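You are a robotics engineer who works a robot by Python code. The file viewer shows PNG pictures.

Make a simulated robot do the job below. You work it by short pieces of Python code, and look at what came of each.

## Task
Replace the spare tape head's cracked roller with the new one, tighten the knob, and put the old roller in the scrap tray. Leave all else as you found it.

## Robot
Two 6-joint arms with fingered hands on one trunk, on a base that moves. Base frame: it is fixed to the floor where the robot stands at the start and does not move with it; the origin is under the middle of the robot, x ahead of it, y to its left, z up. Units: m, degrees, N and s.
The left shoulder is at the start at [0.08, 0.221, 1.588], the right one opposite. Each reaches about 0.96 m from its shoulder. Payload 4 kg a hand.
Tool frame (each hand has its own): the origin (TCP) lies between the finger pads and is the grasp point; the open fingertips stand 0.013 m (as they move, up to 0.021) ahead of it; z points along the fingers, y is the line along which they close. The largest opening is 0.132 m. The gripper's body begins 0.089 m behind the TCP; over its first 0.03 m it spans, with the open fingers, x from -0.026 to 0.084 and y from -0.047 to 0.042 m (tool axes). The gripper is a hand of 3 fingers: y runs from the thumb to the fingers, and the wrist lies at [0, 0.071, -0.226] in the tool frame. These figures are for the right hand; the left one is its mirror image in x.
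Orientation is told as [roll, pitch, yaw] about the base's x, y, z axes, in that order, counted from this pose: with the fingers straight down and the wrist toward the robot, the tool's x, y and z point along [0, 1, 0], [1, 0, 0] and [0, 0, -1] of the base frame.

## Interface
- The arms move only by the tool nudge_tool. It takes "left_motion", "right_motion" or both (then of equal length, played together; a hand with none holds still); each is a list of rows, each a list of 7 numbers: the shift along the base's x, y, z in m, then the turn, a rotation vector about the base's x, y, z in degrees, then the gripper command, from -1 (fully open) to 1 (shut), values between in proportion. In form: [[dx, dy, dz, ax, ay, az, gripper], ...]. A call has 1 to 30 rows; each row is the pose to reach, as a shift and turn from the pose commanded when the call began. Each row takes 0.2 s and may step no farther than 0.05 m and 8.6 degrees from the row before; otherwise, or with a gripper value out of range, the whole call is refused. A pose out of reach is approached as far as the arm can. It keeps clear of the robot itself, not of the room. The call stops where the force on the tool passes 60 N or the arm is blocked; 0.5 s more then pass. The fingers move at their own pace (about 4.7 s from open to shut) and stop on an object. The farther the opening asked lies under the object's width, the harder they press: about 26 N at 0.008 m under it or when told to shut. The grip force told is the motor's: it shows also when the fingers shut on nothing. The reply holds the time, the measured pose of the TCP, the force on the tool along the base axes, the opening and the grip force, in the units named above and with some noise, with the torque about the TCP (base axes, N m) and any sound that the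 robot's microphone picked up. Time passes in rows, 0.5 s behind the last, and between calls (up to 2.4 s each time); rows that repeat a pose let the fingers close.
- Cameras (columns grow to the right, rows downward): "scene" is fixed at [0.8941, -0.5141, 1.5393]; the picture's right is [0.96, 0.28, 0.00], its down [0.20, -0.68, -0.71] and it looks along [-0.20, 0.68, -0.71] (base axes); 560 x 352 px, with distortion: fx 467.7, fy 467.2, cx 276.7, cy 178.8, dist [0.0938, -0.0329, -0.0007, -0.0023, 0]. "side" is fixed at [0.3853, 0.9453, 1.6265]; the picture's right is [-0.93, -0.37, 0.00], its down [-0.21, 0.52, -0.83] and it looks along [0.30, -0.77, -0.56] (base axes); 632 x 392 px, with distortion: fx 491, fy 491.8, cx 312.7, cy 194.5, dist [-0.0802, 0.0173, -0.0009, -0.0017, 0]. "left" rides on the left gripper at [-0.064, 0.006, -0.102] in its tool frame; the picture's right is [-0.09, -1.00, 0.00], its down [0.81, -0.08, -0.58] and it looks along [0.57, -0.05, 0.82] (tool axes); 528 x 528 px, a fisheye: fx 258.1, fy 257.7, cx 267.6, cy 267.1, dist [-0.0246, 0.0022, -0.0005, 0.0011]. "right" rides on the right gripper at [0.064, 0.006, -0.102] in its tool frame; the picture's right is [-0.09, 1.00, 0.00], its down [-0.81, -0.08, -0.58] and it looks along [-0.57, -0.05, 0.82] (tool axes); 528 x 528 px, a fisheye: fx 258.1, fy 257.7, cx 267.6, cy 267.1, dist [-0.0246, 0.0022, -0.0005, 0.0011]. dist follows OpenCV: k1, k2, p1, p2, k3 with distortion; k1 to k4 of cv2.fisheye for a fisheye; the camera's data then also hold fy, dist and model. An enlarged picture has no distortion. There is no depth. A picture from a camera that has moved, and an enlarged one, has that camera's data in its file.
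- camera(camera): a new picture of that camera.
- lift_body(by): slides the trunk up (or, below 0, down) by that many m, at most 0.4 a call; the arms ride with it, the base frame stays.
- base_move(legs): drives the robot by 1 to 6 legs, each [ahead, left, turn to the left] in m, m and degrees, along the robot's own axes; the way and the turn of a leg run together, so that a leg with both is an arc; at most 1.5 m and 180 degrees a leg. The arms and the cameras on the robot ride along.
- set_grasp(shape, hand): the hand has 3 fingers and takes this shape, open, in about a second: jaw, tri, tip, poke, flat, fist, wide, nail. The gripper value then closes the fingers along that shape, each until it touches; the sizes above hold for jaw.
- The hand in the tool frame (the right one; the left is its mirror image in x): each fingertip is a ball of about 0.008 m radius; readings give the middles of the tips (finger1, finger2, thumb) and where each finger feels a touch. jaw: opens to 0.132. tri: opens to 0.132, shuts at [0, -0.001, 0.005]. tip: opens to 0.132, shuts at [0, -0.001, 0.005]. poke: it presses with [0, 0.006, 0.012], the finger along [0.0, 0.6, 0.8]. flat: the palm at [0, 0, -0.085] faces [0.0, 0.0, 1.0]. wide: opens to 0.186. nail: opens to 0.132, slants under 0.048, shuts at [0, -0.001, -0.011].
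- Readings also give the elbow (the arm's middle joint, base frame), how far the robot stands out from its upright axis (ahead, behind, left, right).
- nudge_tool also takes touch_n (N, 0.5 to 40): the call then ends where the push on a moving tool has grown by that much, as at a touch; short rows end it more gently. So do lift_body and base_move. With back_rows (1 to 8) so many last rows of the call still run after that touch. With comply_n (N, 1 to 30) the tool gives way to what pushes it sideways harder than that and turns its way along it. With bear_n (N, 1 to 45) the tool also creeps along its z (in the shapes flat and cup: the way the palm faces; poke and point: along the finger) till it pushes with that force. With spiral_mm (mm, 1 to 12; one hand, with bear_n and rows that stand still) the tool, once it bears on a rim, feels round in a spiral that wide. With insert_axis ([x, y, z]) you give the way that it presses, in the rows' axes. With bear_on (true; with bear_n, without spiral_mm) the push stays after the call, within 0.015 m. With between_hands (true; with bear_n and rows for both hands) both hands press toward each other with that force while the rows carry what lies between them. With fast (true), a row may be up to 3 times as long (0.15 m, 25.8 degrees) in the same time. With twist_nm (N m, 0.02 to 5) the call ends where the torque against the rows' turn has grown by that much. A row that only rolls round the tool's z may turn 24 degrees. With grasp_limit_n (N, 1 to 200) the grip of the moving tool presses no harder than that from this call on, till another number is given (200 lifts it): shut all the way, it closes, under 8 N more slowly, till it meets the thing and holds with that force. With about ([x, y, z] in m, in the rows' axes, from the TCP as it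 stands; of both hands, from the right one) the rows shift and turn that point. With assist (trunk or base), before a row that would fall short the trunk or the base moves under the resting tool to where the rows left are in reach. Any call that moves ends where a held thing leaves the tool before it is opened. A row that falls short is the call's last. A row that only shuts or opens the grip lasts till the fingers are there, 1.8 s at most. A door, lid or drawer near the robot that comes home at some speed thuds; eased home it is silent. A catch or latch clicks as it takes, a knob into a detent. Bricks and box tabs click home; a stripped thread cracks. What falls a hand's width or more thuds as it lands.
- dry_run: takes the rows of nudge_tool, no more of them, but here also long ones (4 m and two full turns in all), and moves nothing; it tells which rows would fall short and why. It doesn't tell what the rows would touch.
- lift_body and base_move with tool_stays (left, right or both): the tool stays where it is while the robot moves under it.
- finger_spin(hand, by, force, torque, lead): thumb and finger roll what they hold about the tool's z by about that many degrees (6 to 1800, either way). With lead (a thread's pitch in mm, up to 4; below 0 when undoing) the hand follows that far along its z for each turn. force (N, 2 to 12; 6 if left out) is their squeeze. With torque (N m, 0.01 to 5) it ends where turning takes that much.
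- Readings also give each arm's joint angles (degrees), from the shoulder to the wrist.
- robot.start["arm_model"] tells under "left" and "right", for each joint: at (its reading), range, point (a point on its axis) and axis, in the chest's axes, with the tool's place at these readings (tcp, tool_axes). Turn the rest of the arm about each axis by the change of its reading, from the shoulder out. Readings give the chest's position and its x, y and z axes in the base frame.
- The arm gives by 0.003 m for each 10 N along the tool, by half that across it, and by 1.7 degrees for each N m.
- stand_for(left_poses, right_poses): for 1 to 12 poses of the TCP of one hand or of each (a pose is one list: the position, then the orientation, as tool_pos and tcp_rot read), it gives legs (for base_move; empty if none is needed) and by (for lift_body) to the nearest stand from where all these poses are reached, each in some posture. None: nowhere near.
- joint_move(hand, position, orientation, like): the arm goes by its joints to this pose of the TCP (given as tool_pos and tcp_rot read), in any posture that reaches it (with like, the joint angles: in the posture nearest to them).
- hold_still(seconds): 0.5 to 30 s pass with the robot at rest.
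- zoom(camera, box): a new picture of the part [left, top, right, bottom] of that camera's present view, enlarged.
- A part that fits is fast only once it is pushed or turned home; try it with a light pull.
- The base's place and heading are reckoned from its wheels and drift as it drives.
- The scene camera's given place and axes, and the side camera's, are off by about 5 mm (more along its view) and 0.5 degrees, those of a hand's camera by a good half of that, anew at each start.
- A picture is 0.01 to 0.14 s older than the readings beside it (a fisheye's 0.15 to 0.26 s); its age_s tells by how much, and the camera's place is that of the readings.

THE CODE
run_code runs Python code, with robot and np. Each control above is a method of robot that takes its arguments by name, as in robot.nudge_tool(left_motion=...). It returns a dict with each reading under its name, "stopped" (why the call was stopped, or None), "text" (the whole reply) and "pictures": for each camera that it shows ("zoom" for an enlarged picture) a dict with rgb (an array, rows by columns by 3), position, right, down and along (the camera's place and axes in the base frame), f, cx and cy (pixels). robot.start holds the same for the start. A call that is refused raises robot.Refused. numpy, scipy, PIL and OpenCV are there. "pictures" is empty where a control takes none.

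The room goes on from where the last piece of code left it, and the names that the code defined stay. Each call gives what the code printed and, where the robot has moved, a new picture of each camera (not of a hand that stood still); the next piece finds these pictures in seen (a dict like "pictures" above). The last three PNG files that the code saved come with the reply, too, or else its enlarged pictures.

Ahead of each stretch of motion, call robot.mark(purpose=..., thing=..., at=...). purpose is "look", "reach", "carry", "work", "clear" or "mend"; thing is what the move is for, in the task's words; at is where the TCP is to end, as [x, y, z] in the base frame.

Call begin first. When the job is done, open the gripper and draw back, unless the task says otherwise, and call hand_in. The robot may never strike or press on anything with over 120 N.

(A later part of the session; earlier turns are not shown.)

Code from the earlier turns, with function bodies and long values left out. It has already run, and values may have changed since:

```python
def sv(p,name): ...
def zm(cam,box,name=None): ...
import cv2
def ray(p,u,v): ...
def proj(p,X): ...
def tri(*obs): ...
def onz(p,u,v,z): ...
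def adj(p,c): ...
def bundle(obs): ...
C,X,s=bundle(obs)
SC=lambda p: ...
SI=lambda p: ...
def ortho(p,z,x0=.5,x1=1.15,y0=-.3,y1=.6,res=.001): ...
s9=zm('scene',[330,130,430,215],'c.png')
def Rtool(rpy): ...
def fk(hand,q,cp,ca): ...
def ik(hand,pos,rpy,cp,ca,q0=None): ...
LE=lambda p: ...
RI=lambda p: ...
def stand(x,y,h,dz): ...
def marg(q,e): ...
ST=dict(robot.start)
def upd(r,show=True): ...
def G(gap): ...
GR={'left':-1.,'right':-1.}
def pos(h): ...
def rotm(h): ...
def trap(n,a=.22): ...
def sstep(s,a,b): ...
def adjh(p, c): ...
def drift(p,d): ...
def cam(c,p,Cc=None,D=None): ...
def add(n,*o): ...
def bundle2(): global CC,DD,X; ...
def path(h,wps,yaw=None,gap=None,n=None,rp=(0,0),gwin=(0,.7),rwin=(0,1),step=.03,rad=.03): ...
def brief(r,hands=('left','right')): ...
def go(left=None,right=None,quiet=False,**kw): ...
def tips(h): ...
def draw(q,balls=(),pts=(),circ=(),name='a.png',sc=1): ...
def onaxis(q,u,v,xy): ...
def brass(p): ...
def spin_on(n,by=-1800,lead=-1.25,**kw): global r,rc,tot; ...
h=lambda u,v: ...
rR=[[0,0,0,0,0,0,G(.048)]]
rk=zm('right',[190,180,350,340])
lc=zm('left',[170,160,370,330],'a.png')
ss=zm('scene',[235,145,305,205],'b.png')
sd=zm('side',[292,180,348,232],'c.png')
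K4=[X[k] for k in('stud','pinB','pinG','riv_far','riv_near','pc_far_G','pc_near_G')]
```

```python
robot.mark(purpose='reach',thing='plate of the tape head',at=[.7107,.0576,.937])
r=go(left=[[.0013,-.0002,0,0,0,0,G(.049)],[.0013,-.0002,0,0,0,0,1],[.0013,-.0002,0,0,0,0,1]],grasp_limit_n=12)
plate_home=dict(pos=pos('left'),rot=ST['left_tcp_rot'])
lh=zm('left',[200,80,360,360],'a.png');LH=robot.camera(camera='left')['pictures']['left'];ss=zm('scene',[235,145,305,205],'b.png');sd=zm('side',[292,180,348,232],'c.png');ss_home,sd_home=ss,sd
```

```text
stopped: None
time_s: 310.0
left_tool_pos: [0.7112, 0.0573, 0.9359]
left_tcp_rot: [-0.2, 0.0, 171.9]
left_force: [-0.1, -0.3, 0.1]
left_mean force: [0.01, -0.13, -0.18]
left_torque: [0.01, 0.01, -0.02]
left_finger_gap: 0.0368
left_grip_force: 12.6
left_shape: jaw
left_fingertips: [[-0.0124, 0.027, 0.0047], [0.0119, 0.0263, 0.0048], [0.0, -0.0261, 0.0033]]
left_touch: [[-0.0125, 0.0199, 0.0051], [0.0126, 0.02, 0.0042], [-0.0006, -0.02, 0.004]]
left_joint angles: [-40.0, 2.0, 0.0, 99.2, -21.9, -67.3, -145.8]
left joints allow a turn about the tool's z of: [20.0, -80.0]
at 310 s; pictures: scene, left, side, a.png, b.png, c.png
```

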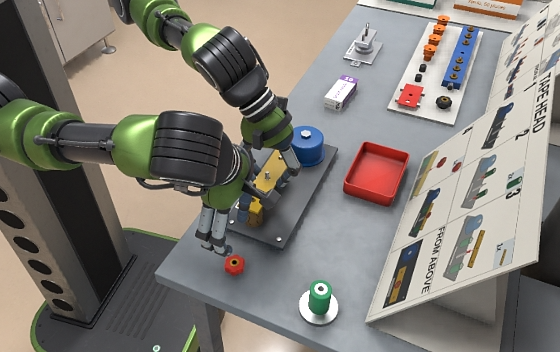

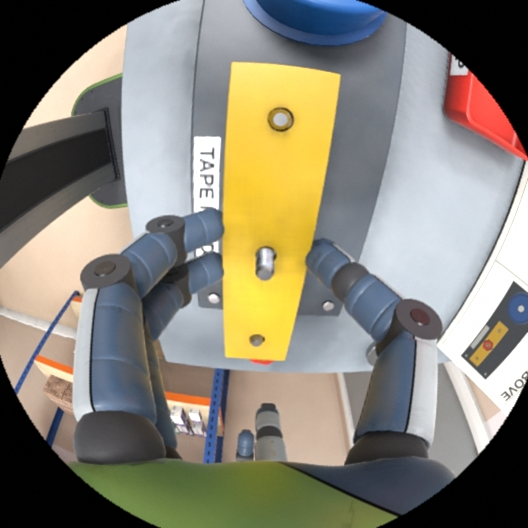

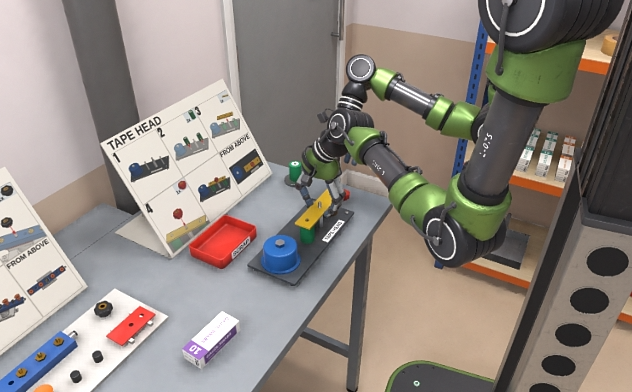

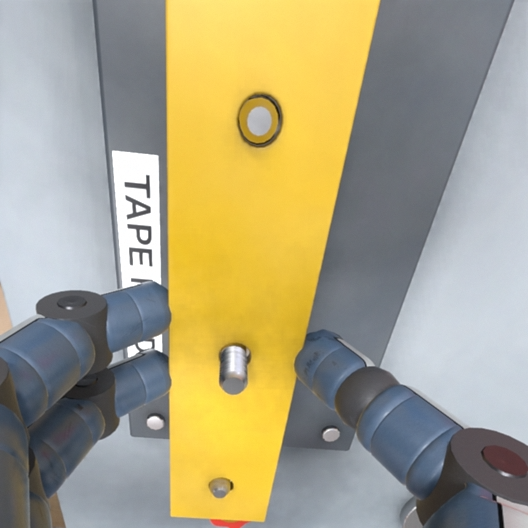

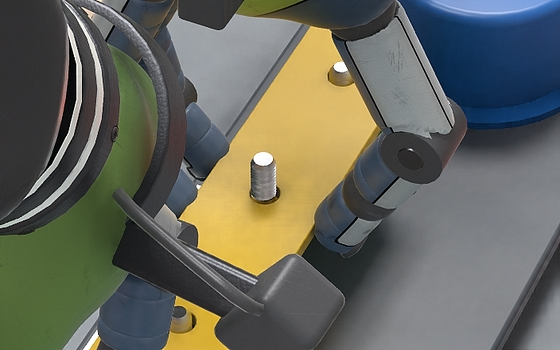

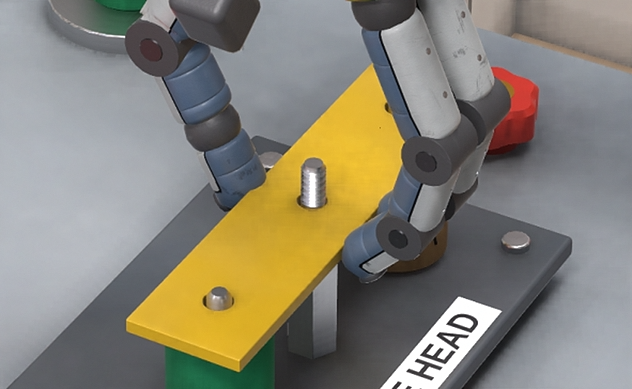

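```python
robot.mark(purpose='carry',thing='plate of the tape head',at=[.7106,.0575,.968])
r=go(left=[[-.0005,0,z,0,0,0,1] for z in(.002,.005,.009,.013,.017,.022,.027,.032)],touch_n=8)
l4=zm('left',[200,80,360,360],'a.png');ss=zm('scene',[235,135,305,205],'b.png');sd=zm('side',[292,170,348,232],'c.png')
```

```text
stopped: None
time_s: 312.4
left_tool_pos: [0.7097, 0.058, 0.9698]
left_tcp_rot: [-0.2, 0.0, 171.9]
left_force: [0.6, 1.0, 0.4]
left_torque: [0.04, 0.0, -0.02]
left_finger_gap: 0.0366
left_grip_force: 12.5
left_shape: jaw
left_fingertips: [[-0.0124, 0.027, 0.0047], [0.0119, 0.0263, 0.0048], [0.0, -0.0261, 0.0033]]
left_touch: [[-0.0118, 0.0201, 0.0046], [0.0114, 0.0199, 0.0048], [-0.0006, -0.02, 0.0033]]
left_joint angles: [-40.0, 2.4, 0.0, 104.2, -21.2, -72.4, -147.9]
left joints allow a turn about the tool's z of: [20.0, -70.0]
at 312 s; pictures: scene, left, side, a.png, b.png, c.png
```

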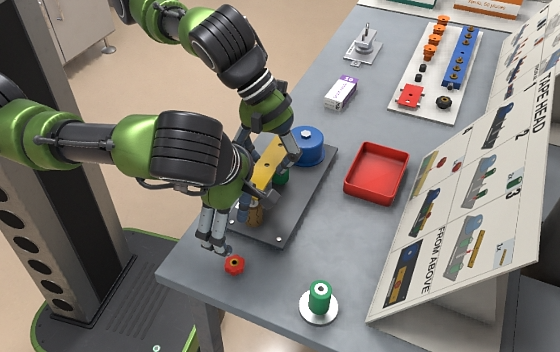

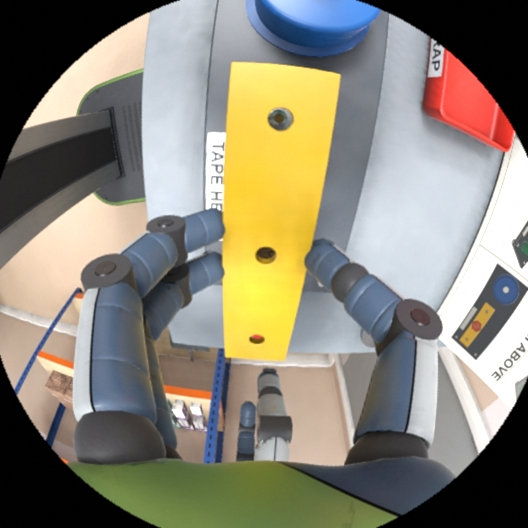

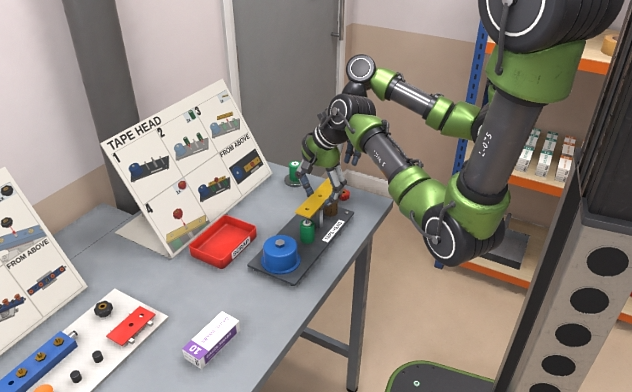

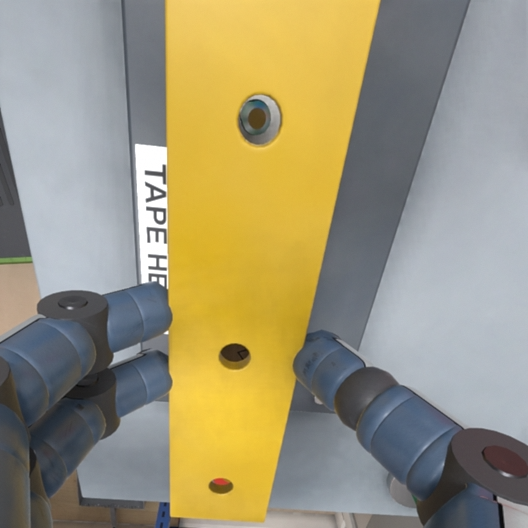

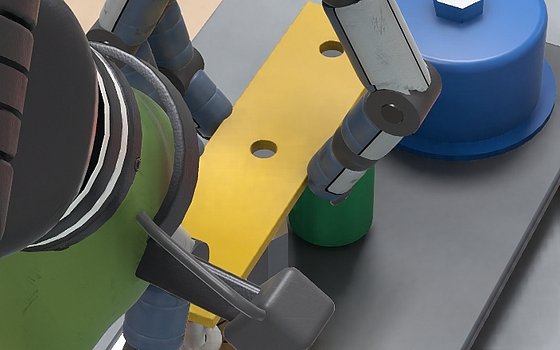

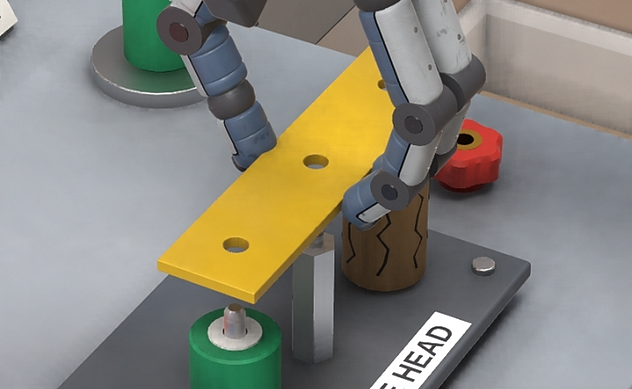

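```python
plate_up=dict(pos=pos('left'),rot=ST['left_tcp_rot']);l_up,ss_up,sd_up=l4,ss,sd
rL=path('left',[[.712,.075,1.0],[.738,.32,1.045]],yaw=-155,n=15,rwin=(.15,.95))
rL+= [rL[-1]]*3
rR=[[0,0,0,0,0,0,GR['right']]]*5+path('right',[[.7012,-.001,.972],[.7012,-.001,.9215]],yaw=-130,gap=.05,n=13,rwin=(0,.55),rad=.015)
d=robot.dry_run(left_motion=rL,right_motion=rR)['text'];print(d)
if 'fall short' not in d:
    robot.mark(purpose='reach',thing='cracked roller',at=[.7012,-.001,.9215])
    r=go(left=rL,right=rR)
```

```text
every row is in reach
left fingertips at the last pose, as now bent (base frame): [[0.71, 0.32, 1.039], [0.72, 0.299, 1.039], [0.762, 0.331, 1.041]]
right fingertips at the last pose, as now bent (base frame): [[0.69, -0.033, 0.918], [0.672, -0.018, 0.918], [0.723, 0.024, 0.919]]
stopped: None
time_s: 316.3
left_tool_pos: [0.7387, 0.3208, 1.0435]
left_tcp_rot: [0.2, -0.1, -155.1]
left_force: [-0.4, 0.1, -1.0]
left_torque: [0.0, -0.01, 0.05]
left_finger_gap: 0.0366
left_grip_force: 11.4
left_shape: jaw
left_fingertips: [[-0.0124, 0.027, 0.0047], [0.0119, 0.0263, 0.0048], [0.0, -0.0261, 0.0033]]
left_touch: [[-0.0123, 0.0195, 0.005], [0.0115, 0.0198, 0.0052], [0.0007, -0.0202, 0.0035]]
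left_joint angles: [-4.7, -2.5, 0.0, 122.8, -18.5, -84.4, -154.4]
right_tool_pos: [0.7009, -0.0017, 0.9223]
right_tcp_rot: [0.2, 0.2, -129.8]
right_force: [0.8, -1.1, 0.1]
right_torque: [0.02, 0.0, -0.02]
right_finger_gap: 0.0493
right_grip_force: 0.1
right_shape: tip
right_fingertips: [[0.0123, 0.0328, 0.0052], [-0.0132, 0.0324, 0.0047], [0.0001, -0.0342, 0.004]]
right_joint angles: [-11.7, -8.9, 0.0, 108.2, 25.7, -67.9, 138.4]
left joints allow a turn about the tool's z of: [10.0, -60.0]
right joints allow a turn about the tool's z of: [20.0, -70.0]
at 316 s; pictures: scene, right, left, side
```

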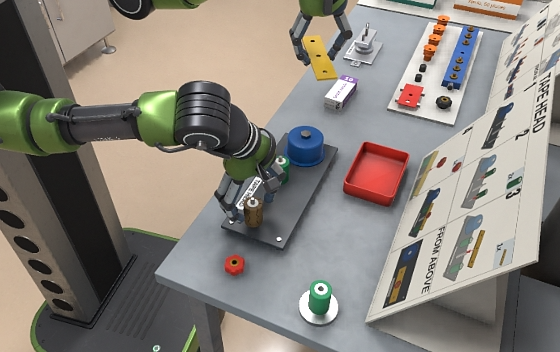

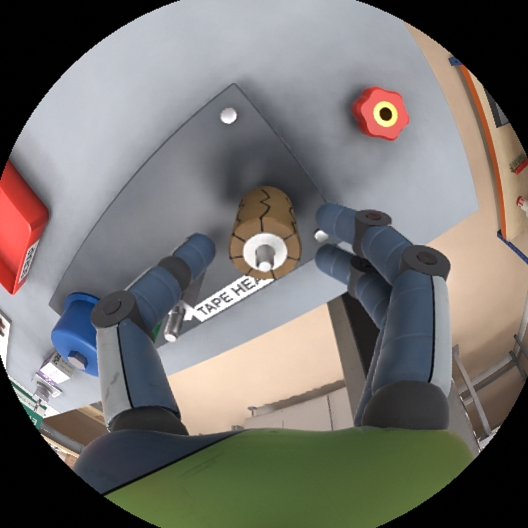

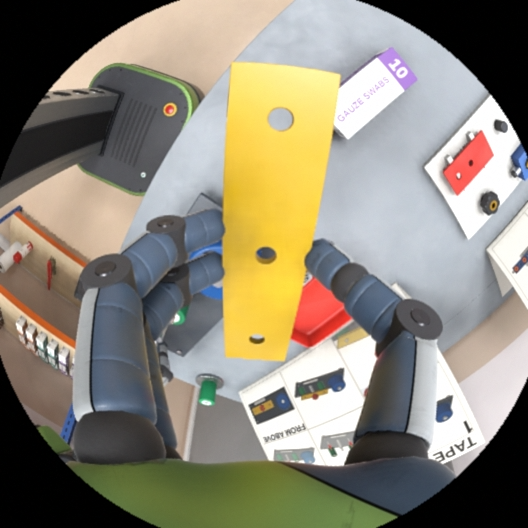

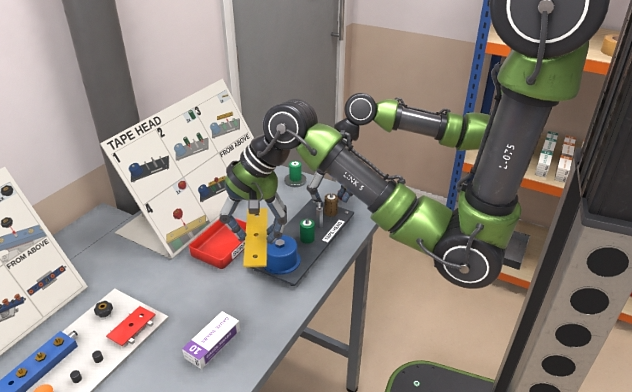

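```python
RB=[180,140,360,340]
ro=zm('right',RB,'a.png');ss=zm('scene',[220,165,295,240],'b.png');sd=zm('side',[305,175,355,225],'c.png')
draw(cam('R',ro),tips('right'),[X['pinB']],[([*pos('right')[:2],.930],.017)],name='a.png',sc=2)
```

```text
at 316 s; pictures: b.png, c.png, a.png
```

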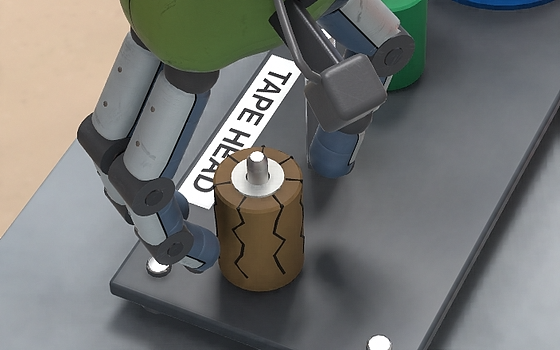

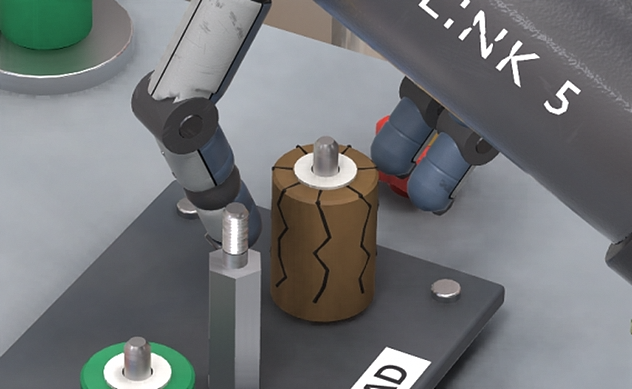

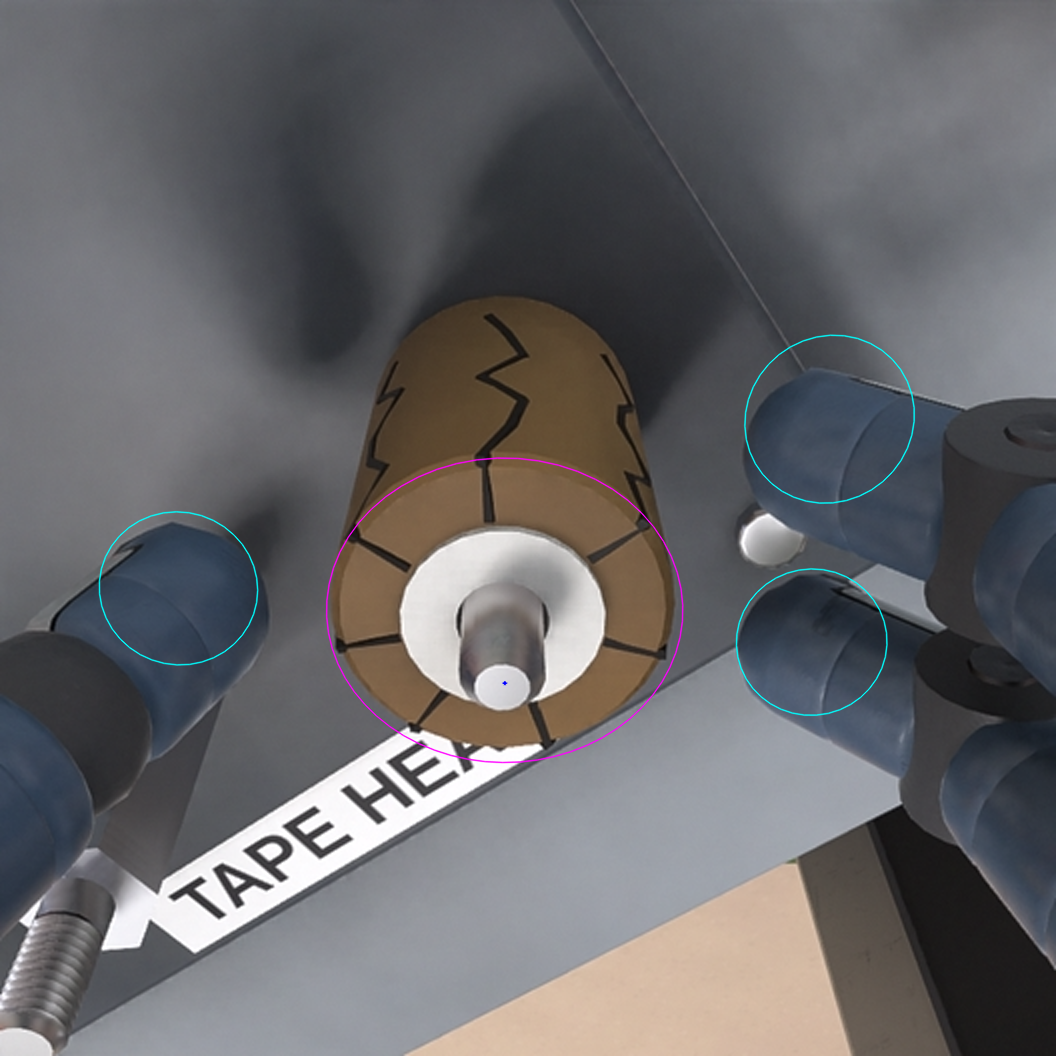

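```python
ro_open=ro;old_open=dict(pos=pos('right'),rot=ST['right_tcp_rot'])
robot.mark(purpose='reach',thing='cracked roller',at=[.7012,-.001,.9215])
r=go(right=[[0,0,0,0,0,0,1]],grasp_limit_n=12)
old_home=dict(pos=pos('right'),rot=ST['right_tcp_rot'])
ro_home=zm('right',RB,'d.png')
if r['right_grip_force']>6:
    robot.mark(purpose='carry',thing='cracked roller',at=[.7012,-.001,.992])
    r=go(right=[[0,0,z,0,0,0,1] for z in trap(10)*.07],touch_n=8)
    old_up=dict(pos=pos('right'),rot=ST['right_tcp_rot'])
ro_up=zm('right',RB,'a.png');so_up=zm('scene',[220,150,295,225],'b.png');sdo_up=zm('side',[305,165,355,215],'c.png')
```

```text
stopped: None
time_s: 318.1
right_tool_pos: [0.7011, -0.0012, 0.922]
right_tcp_rot: [0.2, 0.2, -129.8]
right_force: [1.2, 1.4, 0.3]
right_mean force: [0.37, 0.3, 0.08]
right_torque: [-0.03, 0.02, -0.01]
right_finger_gap: 0.0265
right_grip_force: 11.7
right_shape: tip
right_fingertips: [[0.0118, 0.0211, 0.0051], [-0.0125, 0.0197, 0.0052], [-0.0004, -0.0216, 0.0043]]
right_touch: [[0.0099, 0.0165, 0.0045], [-0.0088, 0.0149, 0.0045], [0.0017, -0.0165, 0.0041]]
right_joint angles: [-11.8, -8.9, 0.0, 108.1, 25.6, -67.8, 138.4]
right joints allow a turn about the tool's z of: [20.0, -70.0]
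stopped: None
time_s: 321.6
right_tool_pos: [0.7007, -0.0005, 0.9925]
right_tcp_rot: [0.2, 0.2, -129.8]
right_force: [-0.1, -0.8, -0.2]
right_torque: [-0.02, 0.01, -0.01]
right_finger_gap: 0.0263
right_grip_force: 12.0
right_shape: tip
right_fingertips: [[0.0118, 0.0211, 0.0051], [-0.0125, 0.0197, 0.0052], [-0.0004, -0.0216, 0.0043]]
right_touch: [[0.0108, 0.0156, 0.0052], [-0.0086, 0.0149, 0.0051], [0.0009, -0.0154, 0.0038]]
right_joint angles: [-11.8, -7.3, 0.0, 118.5, 24.1, -78.6, 143.6]
right joints allow a turn about the tool's z of: [20.0, -60.0]
at 322 s; pictures: scene, right, side, a.png, b.png, c.png
```

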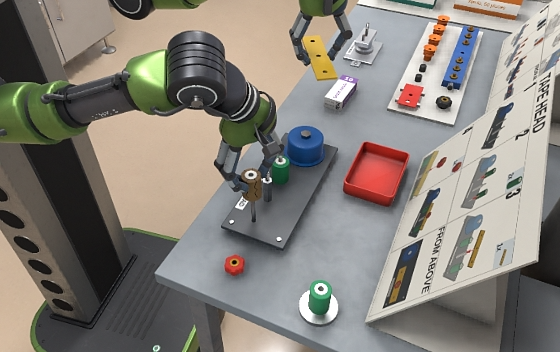

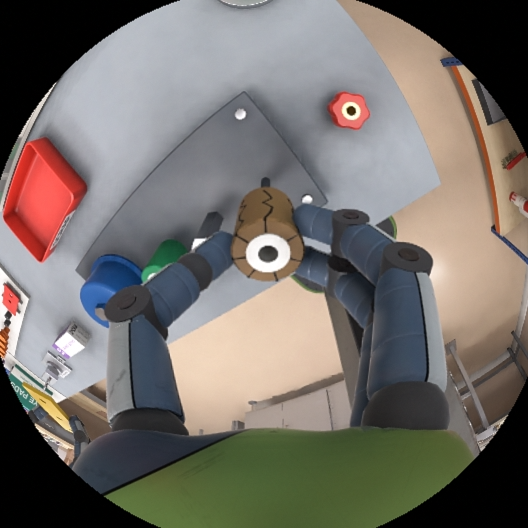

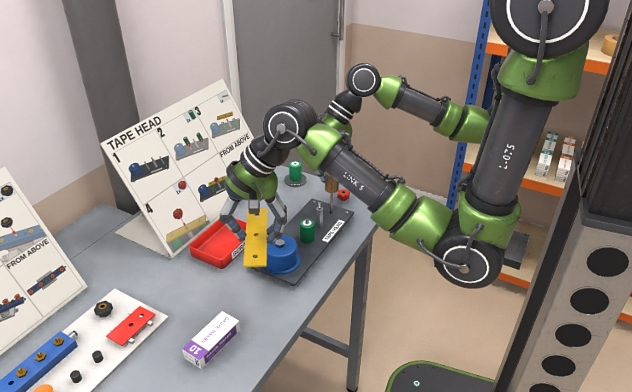

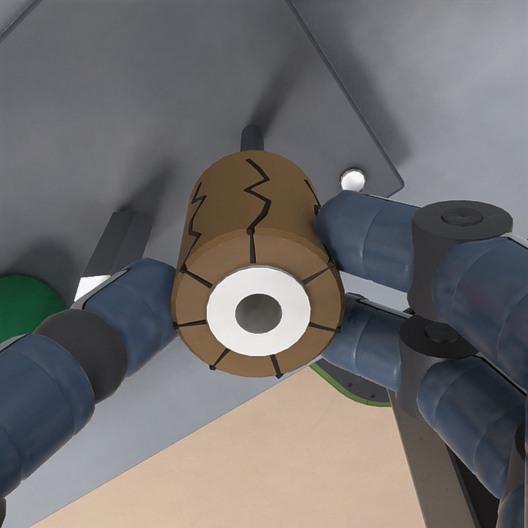

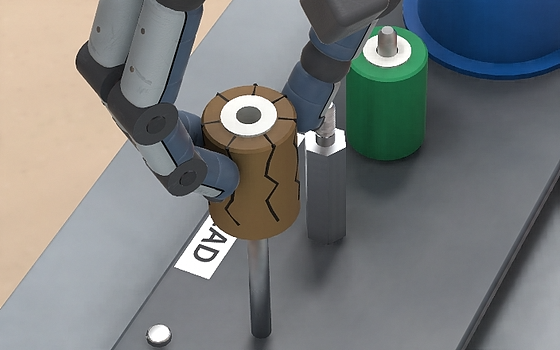

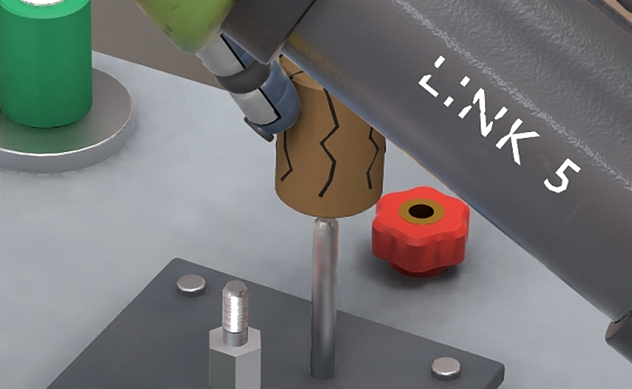

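```python
print([onz(cam('scene',s9),u,v,.893) for u,v in((213,45),(404,94),(336,280),(129,215))])
rR=path('right',[[.76,.04,1.002],[.895,.18,.985],[.895,.18,.917]],yaw=-125,n=16,rad=.04)
d=robot.dry_run(right_motion=rR)['text'];print(d)
if 'fall short' not in d:
    robot.mark(purpose='carry',thing='old roller',at=[.895,.18,.907])
    r=go(right=rR,quiet=True)
    if not r['stopped']:
        r=go(right=[[0,0,-.002*(i+1),0,0,0,1] for i in range(9)],touch_n=3)
a=zm('right',RB,'a.png');a=zm('scene',[330,120,430,215],'b.png')
```

```text
[array([0.8583, 0.2637, 0.893 ]), array([0.9567, 0.2539, 0.893 ]), array([0.9384, 0.1159, 0.893 ]), array([0.8397, 0.1295, 0.893 ])]
every row is in reach
right fingertips at the last pose, as now bent (base frame): [[0.894, 0.155, 0.912], [0.874, 0.17, 0.912], [0.908, 0.197, 0.913]]
None ('right', [0.8948, 0.1793, 0.9163], [0.7, 0.3, -1.2], 0.0265)
stopped: stopped in row 8 (right hand): the force on the tool changed by as much as was asked; the commanded pose now lies on the row's line, as far along as the tool got
time_s: 327.3
right_tool_pos: [0.8971, 0.1796, 0.9073]
right_tcp_rot: [0.0, -0.1, -125.3]
right_force: [-0.9, -0.9, 1.6]
right_torque: [-0.04, 0.0, 0.0]
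right_finger_gap: 0.0265
right_grip_force: 12.3
right_shape: tip
right_fingertips: [[0.0118, 0.0211, 0.0051], [-0.0125, 0.0197, 0.0052], [-0.0004, -0.0216, 0.0043]]
right_touch: [[0.0101, 0.0161, 0.0052], [-0.0091, 0.0149, 0.0053], [0.0013, -0.0166, 0.0041]]
right_joint angles: [-25.4, 33.0, 0.0, 50.1, 24.3, -49.7, 140.3]
right joints allow a turn about the tool's z of: [20.0, -40.0]
stopped in row 8 (right hand): the force on the tool changed by as much as was asked; the commanded pose now lies on the row's line, as far along as the tool got
at 327 s; pictures: scene, right, side, a.png, b.png
```

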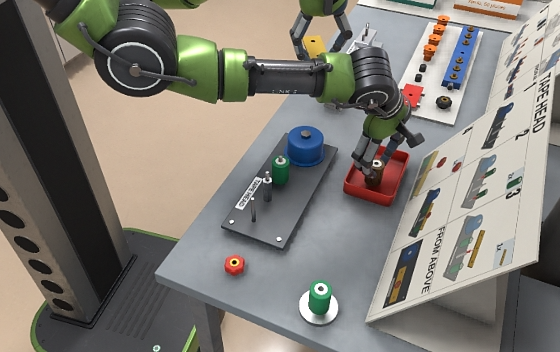

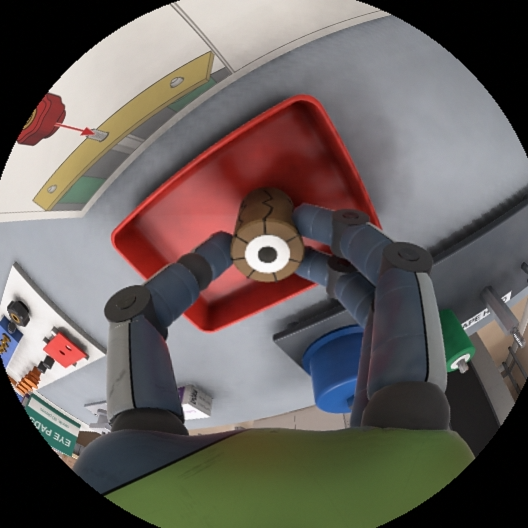

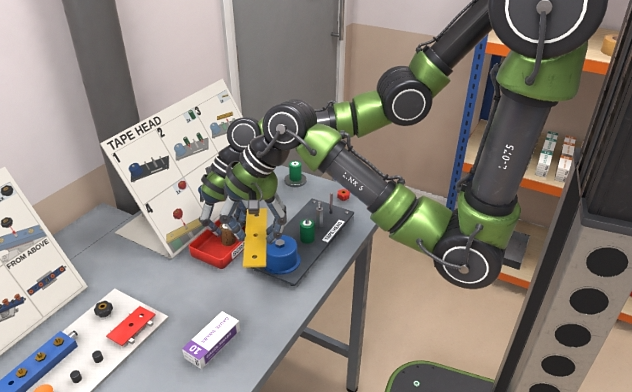

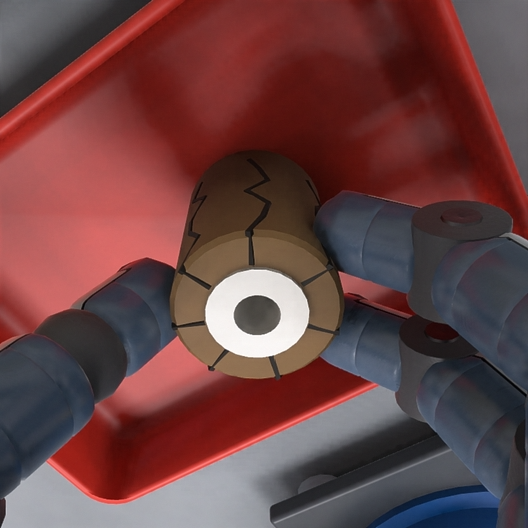

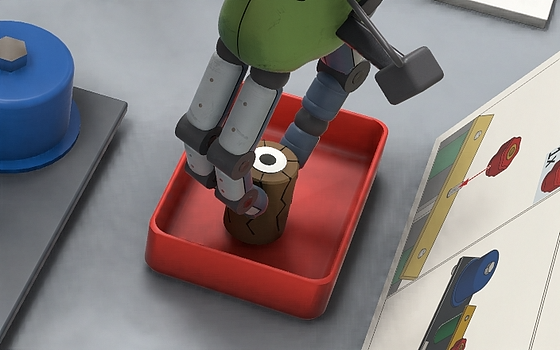

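```python
robot.mark(purpose='clear',thing='old roller',at=[.896,.18,.907])
r=go(right=[[0,0,0,0,0,0,G(.05)]],quiet=True)
robot.mark(purpose='reach',thing='new roller',at=[.853,-.1296,.9105])
p=pos('right')
rR=path('right',[[p[0],p[1],.97],[.853,-.1296,.972],[.853,-.1296,.9105]],yaw=-130,n=21,rad=.028)
d=robot.dry_run(right_motion=rR)['text'];print(d)
if 'fall short' not in d: r=go(right=rR)
```

```text
None ('right', [0.8962, 0.1798, 0.9078], [-0.5, 0.2, 0.0], 0.0496)
every row is in reach
right fingertips at the last pose, as now bent (base frame): [[0.841, -0.163, 0.906], [0.823, -0.147, 0.906], [0.874, -0.104, 0.907]]
stopped: None
time_s: 333.1
right_tool_pos: [0.8536, -0.1308, 0.9096]
right_tcp_rot: [-0.3, 0.1, -129.6]
right_force: [1.2, -0.3, 0.0]
right_torque: [-0.03, -0.03, 0.01]
right_finger_gap: 0.0498
right_grip_force: 0.0
right_shape: tip
right_fingertips: [[0.0119, 0.0333, 0.0062], [-0.0127, 0.0327, 0.0054], [0.0, -0.0341, 0.0037]]
right_joint angles: [7.7, 14.4, 0.0, 79.2, 35.0, -73.2, 117.5]
right joints allow a turn about the tool's z of: [40.0, -80.0]
at 333 s; pictures: scene, right, side
```

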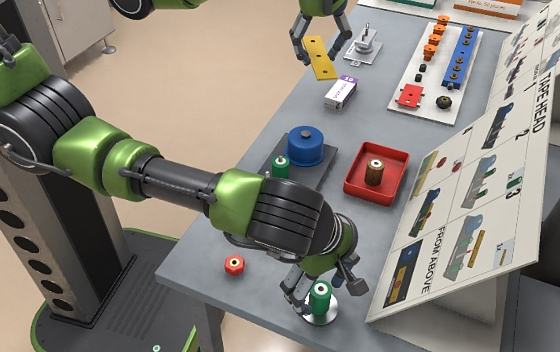

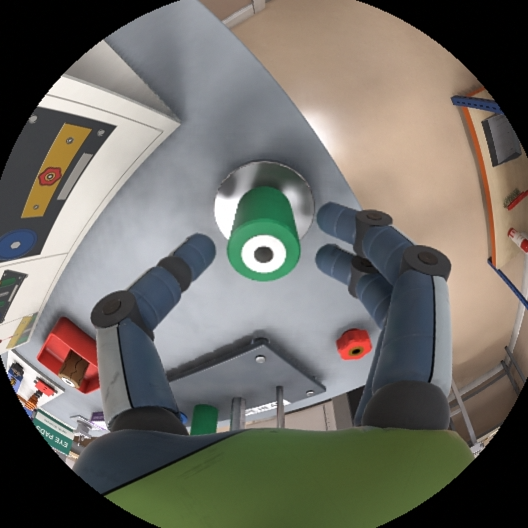

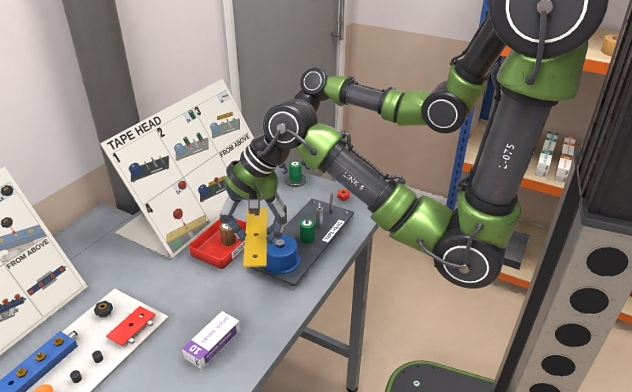

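```python
def white(p,c=(255,310),R=75):
    hsv=cv2.cvtColor(p['rgb'],cv2.COLOR_RGB2HSV);m=((hsv[...,1]<60)&(hsv[...,2]>140)).astype(np.uint8)
    k=np.zeros_like(m);cv2.circle(k,c,R,1,-1);cs,_=cv2.findContours(m*k,cv2.RETR_EXTERNAL,cv2.CHAIN_APPROX_NONE)
    return np.round(np.hstack(cv2.fitEllipse(max(cs,key=cv2.contourArea))),1)
rn=zm('right',RB,'a.png');zm('scene',[280,255,360,335],'b.png');zm('scene',[330,120,430,215],'c.png')
print(white(rn),white(ro_up))
```

```text
[247.8 312.5  87.6 103.4  89.3] [258.1 311.2  88.7 103.2  86.9]
at 333 s; pictures: a.png, b.png, c.png
```

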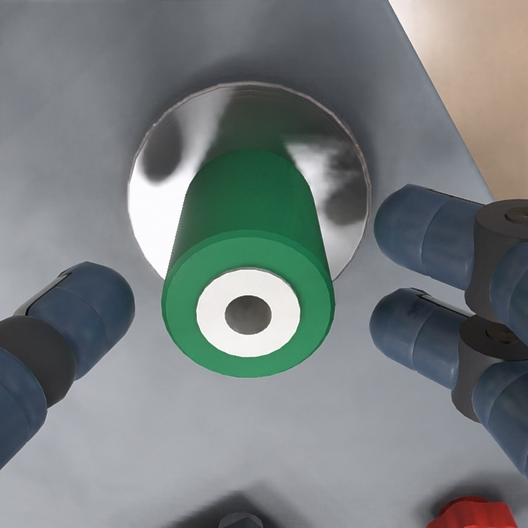

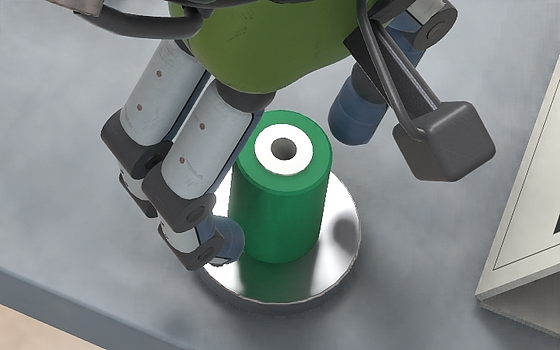

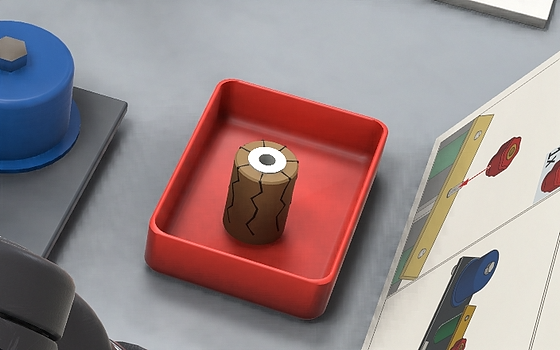

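```python
robot.mark(purpose='reach',thing='new roller',at=[.8547,-.1295,.9096])
r=go(right=[[.0011,.0013,0,0,0,0,G(.044)],[.0011,.0013,0,0,0,0,1]],grasp_limit_n=12)
print(white(zm('right',RB)))
if r['right_grip_force']>6:
    robot.mark(purpose='carry',thing='new roller',at=[.8547,-.1295,.965])
    r=go(right=[[0,0,z,0,0,0,1] for z in trap(8)*.055],touch_n=8)
rn=zm('right',RB,'a.png');zm('scene',[280,245,360,335],'b.png');zm('side',[270,135,320,195],'c.png')
print(white(rn))
```

```text
stopped: None
time_s: 335.1
right_tool_pos: [0.8541, -0.1296, 0.9101]
right_tcp_rot: [-0.2, 0.1, -129.6]
right_force: [1.2, -0.4, 0.3]
right_torque: [0.0, -0.01, -0.01]
right_finger_gap: 0.0266
right_grip_force: 8.6
right_shape: tip
right_fingertips: [[0.0122, 0.0225, 0.0046], [-0.0115, 0.0191, 0.0062], [-0.0003, -0.0221, 0.0038]]
right_touch: [[0.0101, 0.016, 0.0053], [-0.0089, 0.0149, 0.0048], [0.0021, -0.0151, 0.004]]
right_joint angles: [7.5, 14.6, 0.0, 78.8, 35.0, -72.9, 117.6]
right joints allow a turn about the tool's z of: [40.0, -80.0]
[260.8 320.6  89.3 105.7  86.3]
stopped: None
time_s: 338.0
right_tool_pos: [0.8548, -0.1273, 0.9652]
right_tcp_rot: [-0.2, 0.1, -129.6]
right_force: [-0.3, 0.1, -0.9]
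right_torque: [0.04, 0.0, -0.01]
right_finger_gap: 0.0274
right_grip_force: 7.9
right_shape: tip
right_fingertips: [[0.0122, 0.0225, 0.0046], [-0.0115, 0.0191, 0.0062], [-0.0003, -0.0221, 0.0038]]
right_touch: [[0.0102, 0.0161, 0.0052], [-0.0089, 0.0148, 0.0055], [0.0017, -0.0151, 0.0038]]
right_joint angles: [7.4, 14.8, 0.0, 87.8, 33.7, -80.5, 123.0]
right joints allow a turn about the tool's z of: [40.0, -60.0]
[258.5 319.7  89.1 105.6  88.3]
at 338 s; pictures: scene, right, side, a.png, b.png, c.png
```

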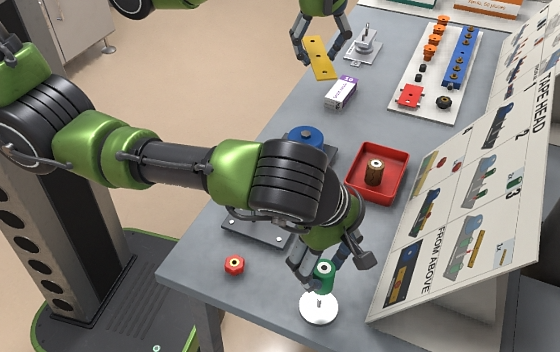

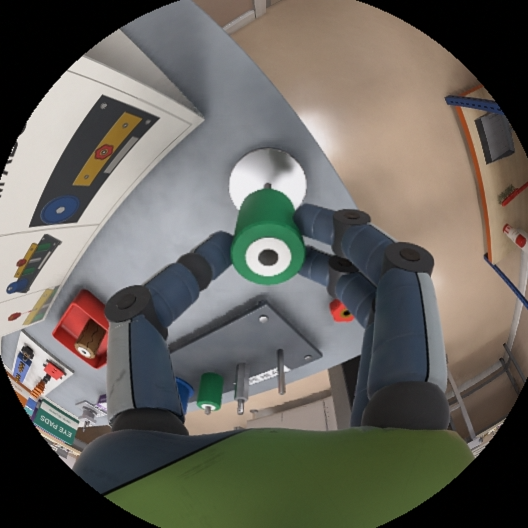

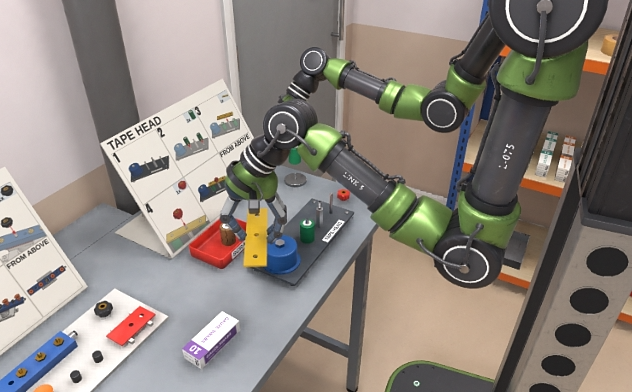

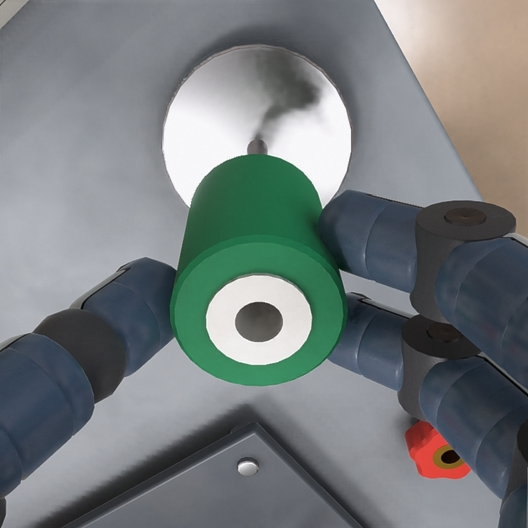

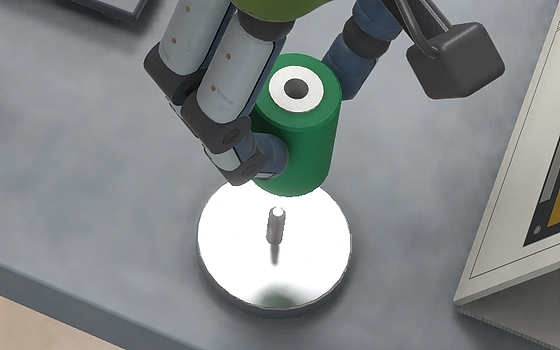

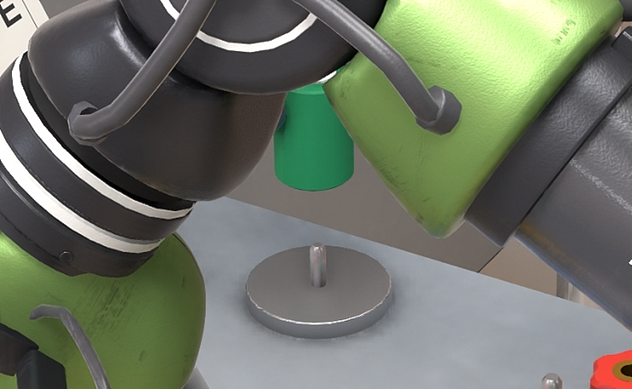

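```python
robot.mark(purpose='carry',thing='new roller',at=[.701,-.0006,.920])
r=go(right=path('right',[[.80,-.08,.995],[.715,-.012,1.0],[.701,-.0006,.988]],yaw=-129.8,rp=(0,.1),n=13))
```

```text
stopped: None
time_s: 340.9
right_tool_pos: [0.6993, -0.0031, 0.9886]
right_tcp_rot: [0.1, 0.0, -130.0]
right_force: [0.2, 0.1, -1.8]
right_torque: [-0.02, 0.01, -0.02]
right_finger_gap: 0.0266
right_grip_force: 7.9
right_shape: tip
right_fingertips: [[0.0122, 0.0225, 0.0046], [-0.0115, 0.0191, 0.0062], [-0.0003, -0.0221, 0.0038]]
right_touch: [[0.0101, 0.0159, 0.005], [-0.0087, 0.0159, 0.005], [0.0018, -0.0144, 0.0041]]
right_joint angles: [-11.5, -7.7, 0.0, 118.2, 24.2, -78.2, 143.3]
right joints allow a turn about the tool's z of: [20.0, -60.0]
at 341 s; pictures: scene, right, side
```

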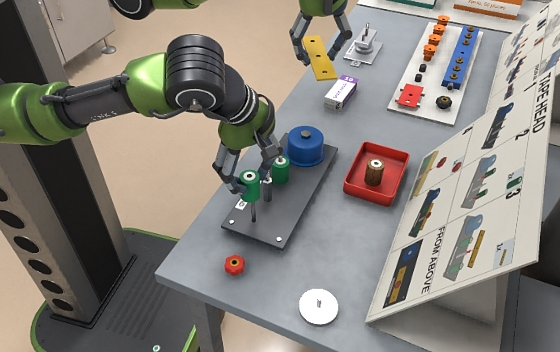

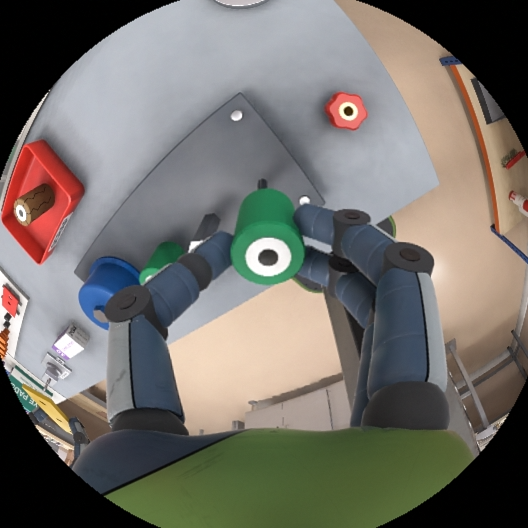

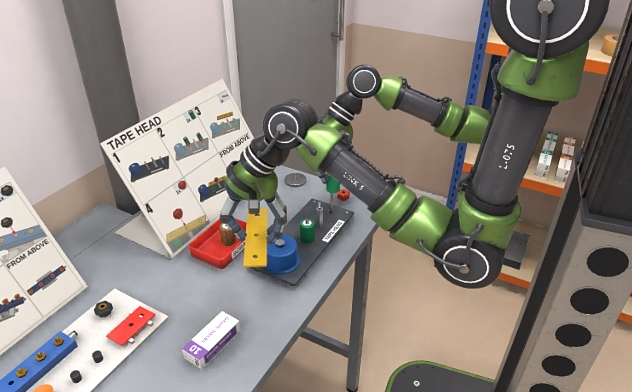

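```python
rn=zm('right',RB,'a.png');sn=zm('scene',[220,150,295,225],'b.png');sdn=zm('side',[305,165,355,215],'c.png');print(white(rn))
def green(p):
    hsv=cv2.cvtColor(p['rgb'],cv2.COLOR_RGB2HSV);return (hsv[...,0]>60)&(hsv[...,0]<90)&(hsv[...,1]>110)
for p,rows,(a,b) in((sn,(200,210,220,228),(195,320)),(sdn,(160,170,180,190,200),(255,400))):
    g=green(p)
    for v in rows:
        u=np.where(g[v,a:b])[0]+a
        if len(u):print(v,u.min(),u.max(),(u.min()+u.max())/2)
for p,c in((sn,'scene'),(sdn,'side')):print(proj(cam(c,p),[X['pinB'],X['pinB']+[0,0,.008]]))
for p,c,nm in((sn,'scene','b.png'),(sdn,'side','c.png')):
    draw(cam(c,p),(),[X['pinB']],[(X['pinB']+[0,0,.009],.0165),(X['pinB']+[0,0,.0585],.0165)],nm,2)
```

```text
[258.4 319.4  89.7 105.4  88.1]
200 228 290 259.0
210 217 290 253.5
220 202 289 245.5
228 206 284 245.0
160 286 392 339.0
170 286 391 338.5
180 286 391 338.5
190 286 391 338.5
200 291 386 338.5
[[257.3869 227.2733]
 [256.7353 212.789 ]]
[[325.7184 221.3344]
 [326.2692 200.3848]]
at 341 s; pictures: a.png, b.png, c.png
```

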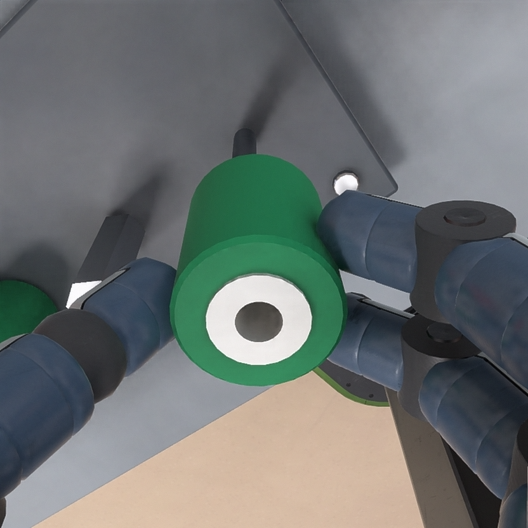

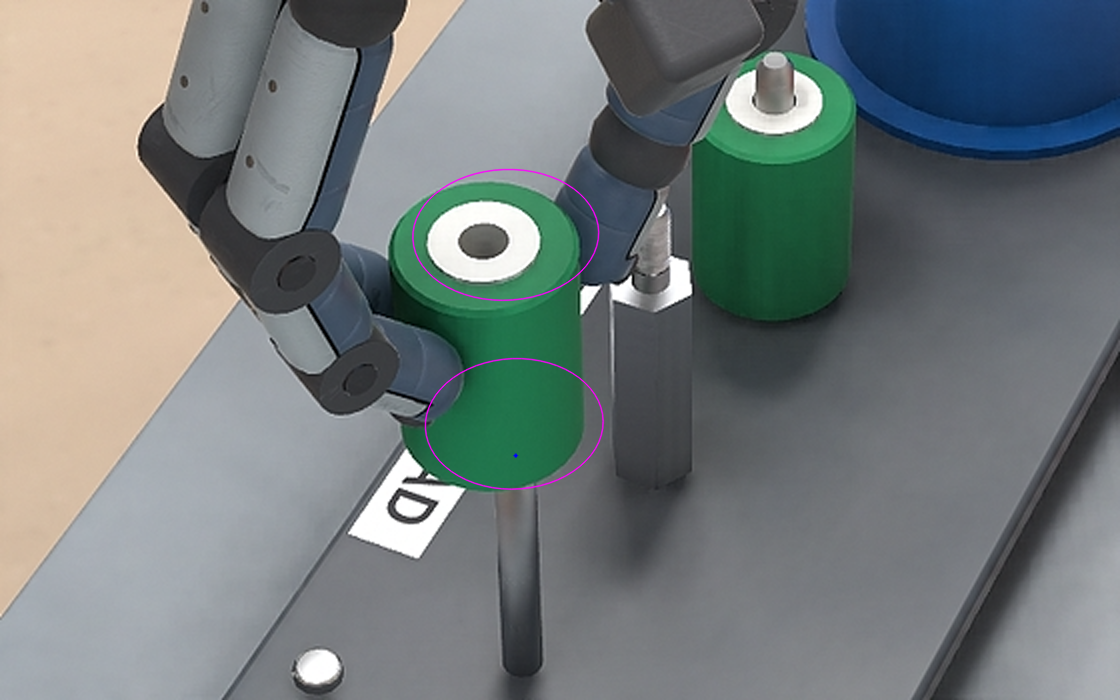

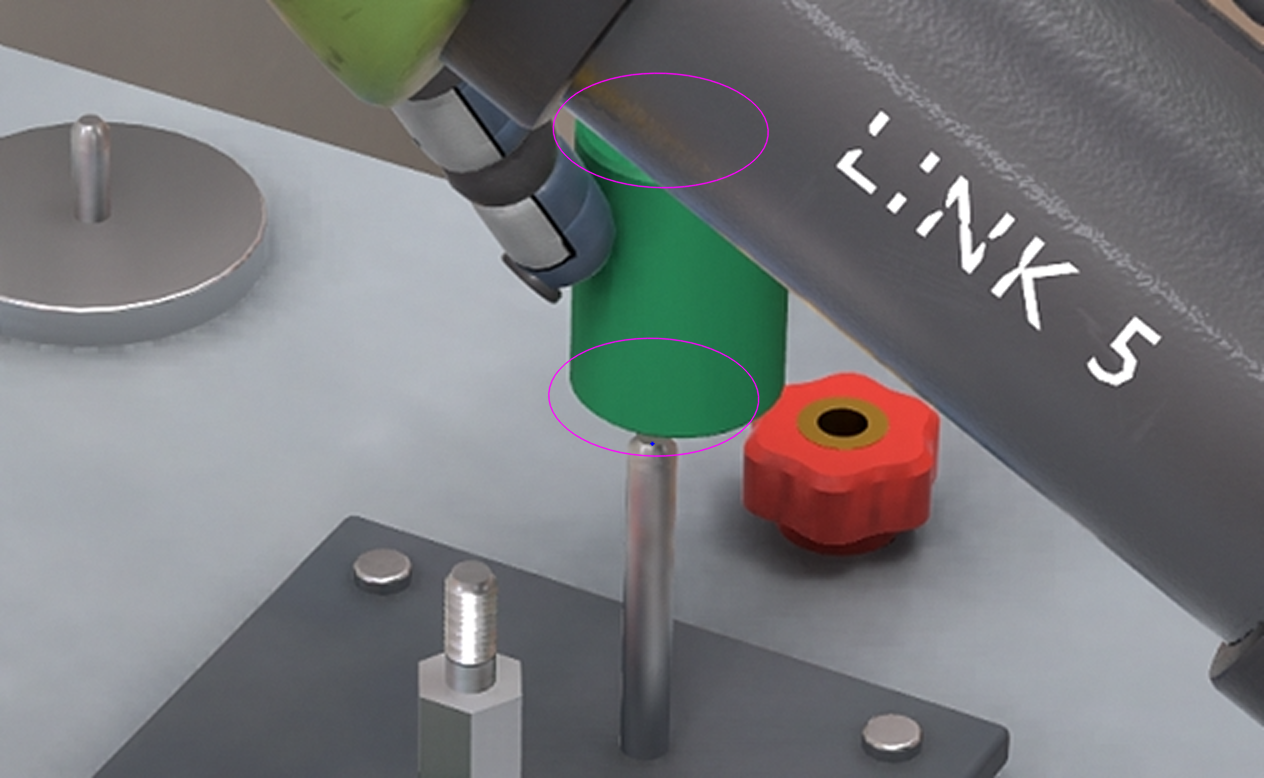

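```python
c0=X['pinB']+[0,0,.009];qs,qd=cam('scene',sn),cam('side',sdn)
B,e=tri((qs,*(proj(qs,c0)[0]+[-10.8,1.0])),(qd,*(proj(qd,c0)[0]+[12.3,-9.8])));print(B,e,B-X['pinB'])
dv=X['pinB']-B+[0,0,.003]
robot.mark(purpose='carry',thing='new roller',at=[.7025,-.0003,.920])
r=go(right=[[*(dv*s_),0,0,0,1] for s_ in(.5,1)],quiet=True)
```

```text
[ 0.6972 -0.0044  0.9496] [0.0001, 0.0001] [-0.0029 -0.0035  0.0112]
None ('right', [0.7019, 0.0017, 0.981], [-0.1, -0.3, -0.9], 0.0266)
at 342 s; pictures: scene, right, side
```

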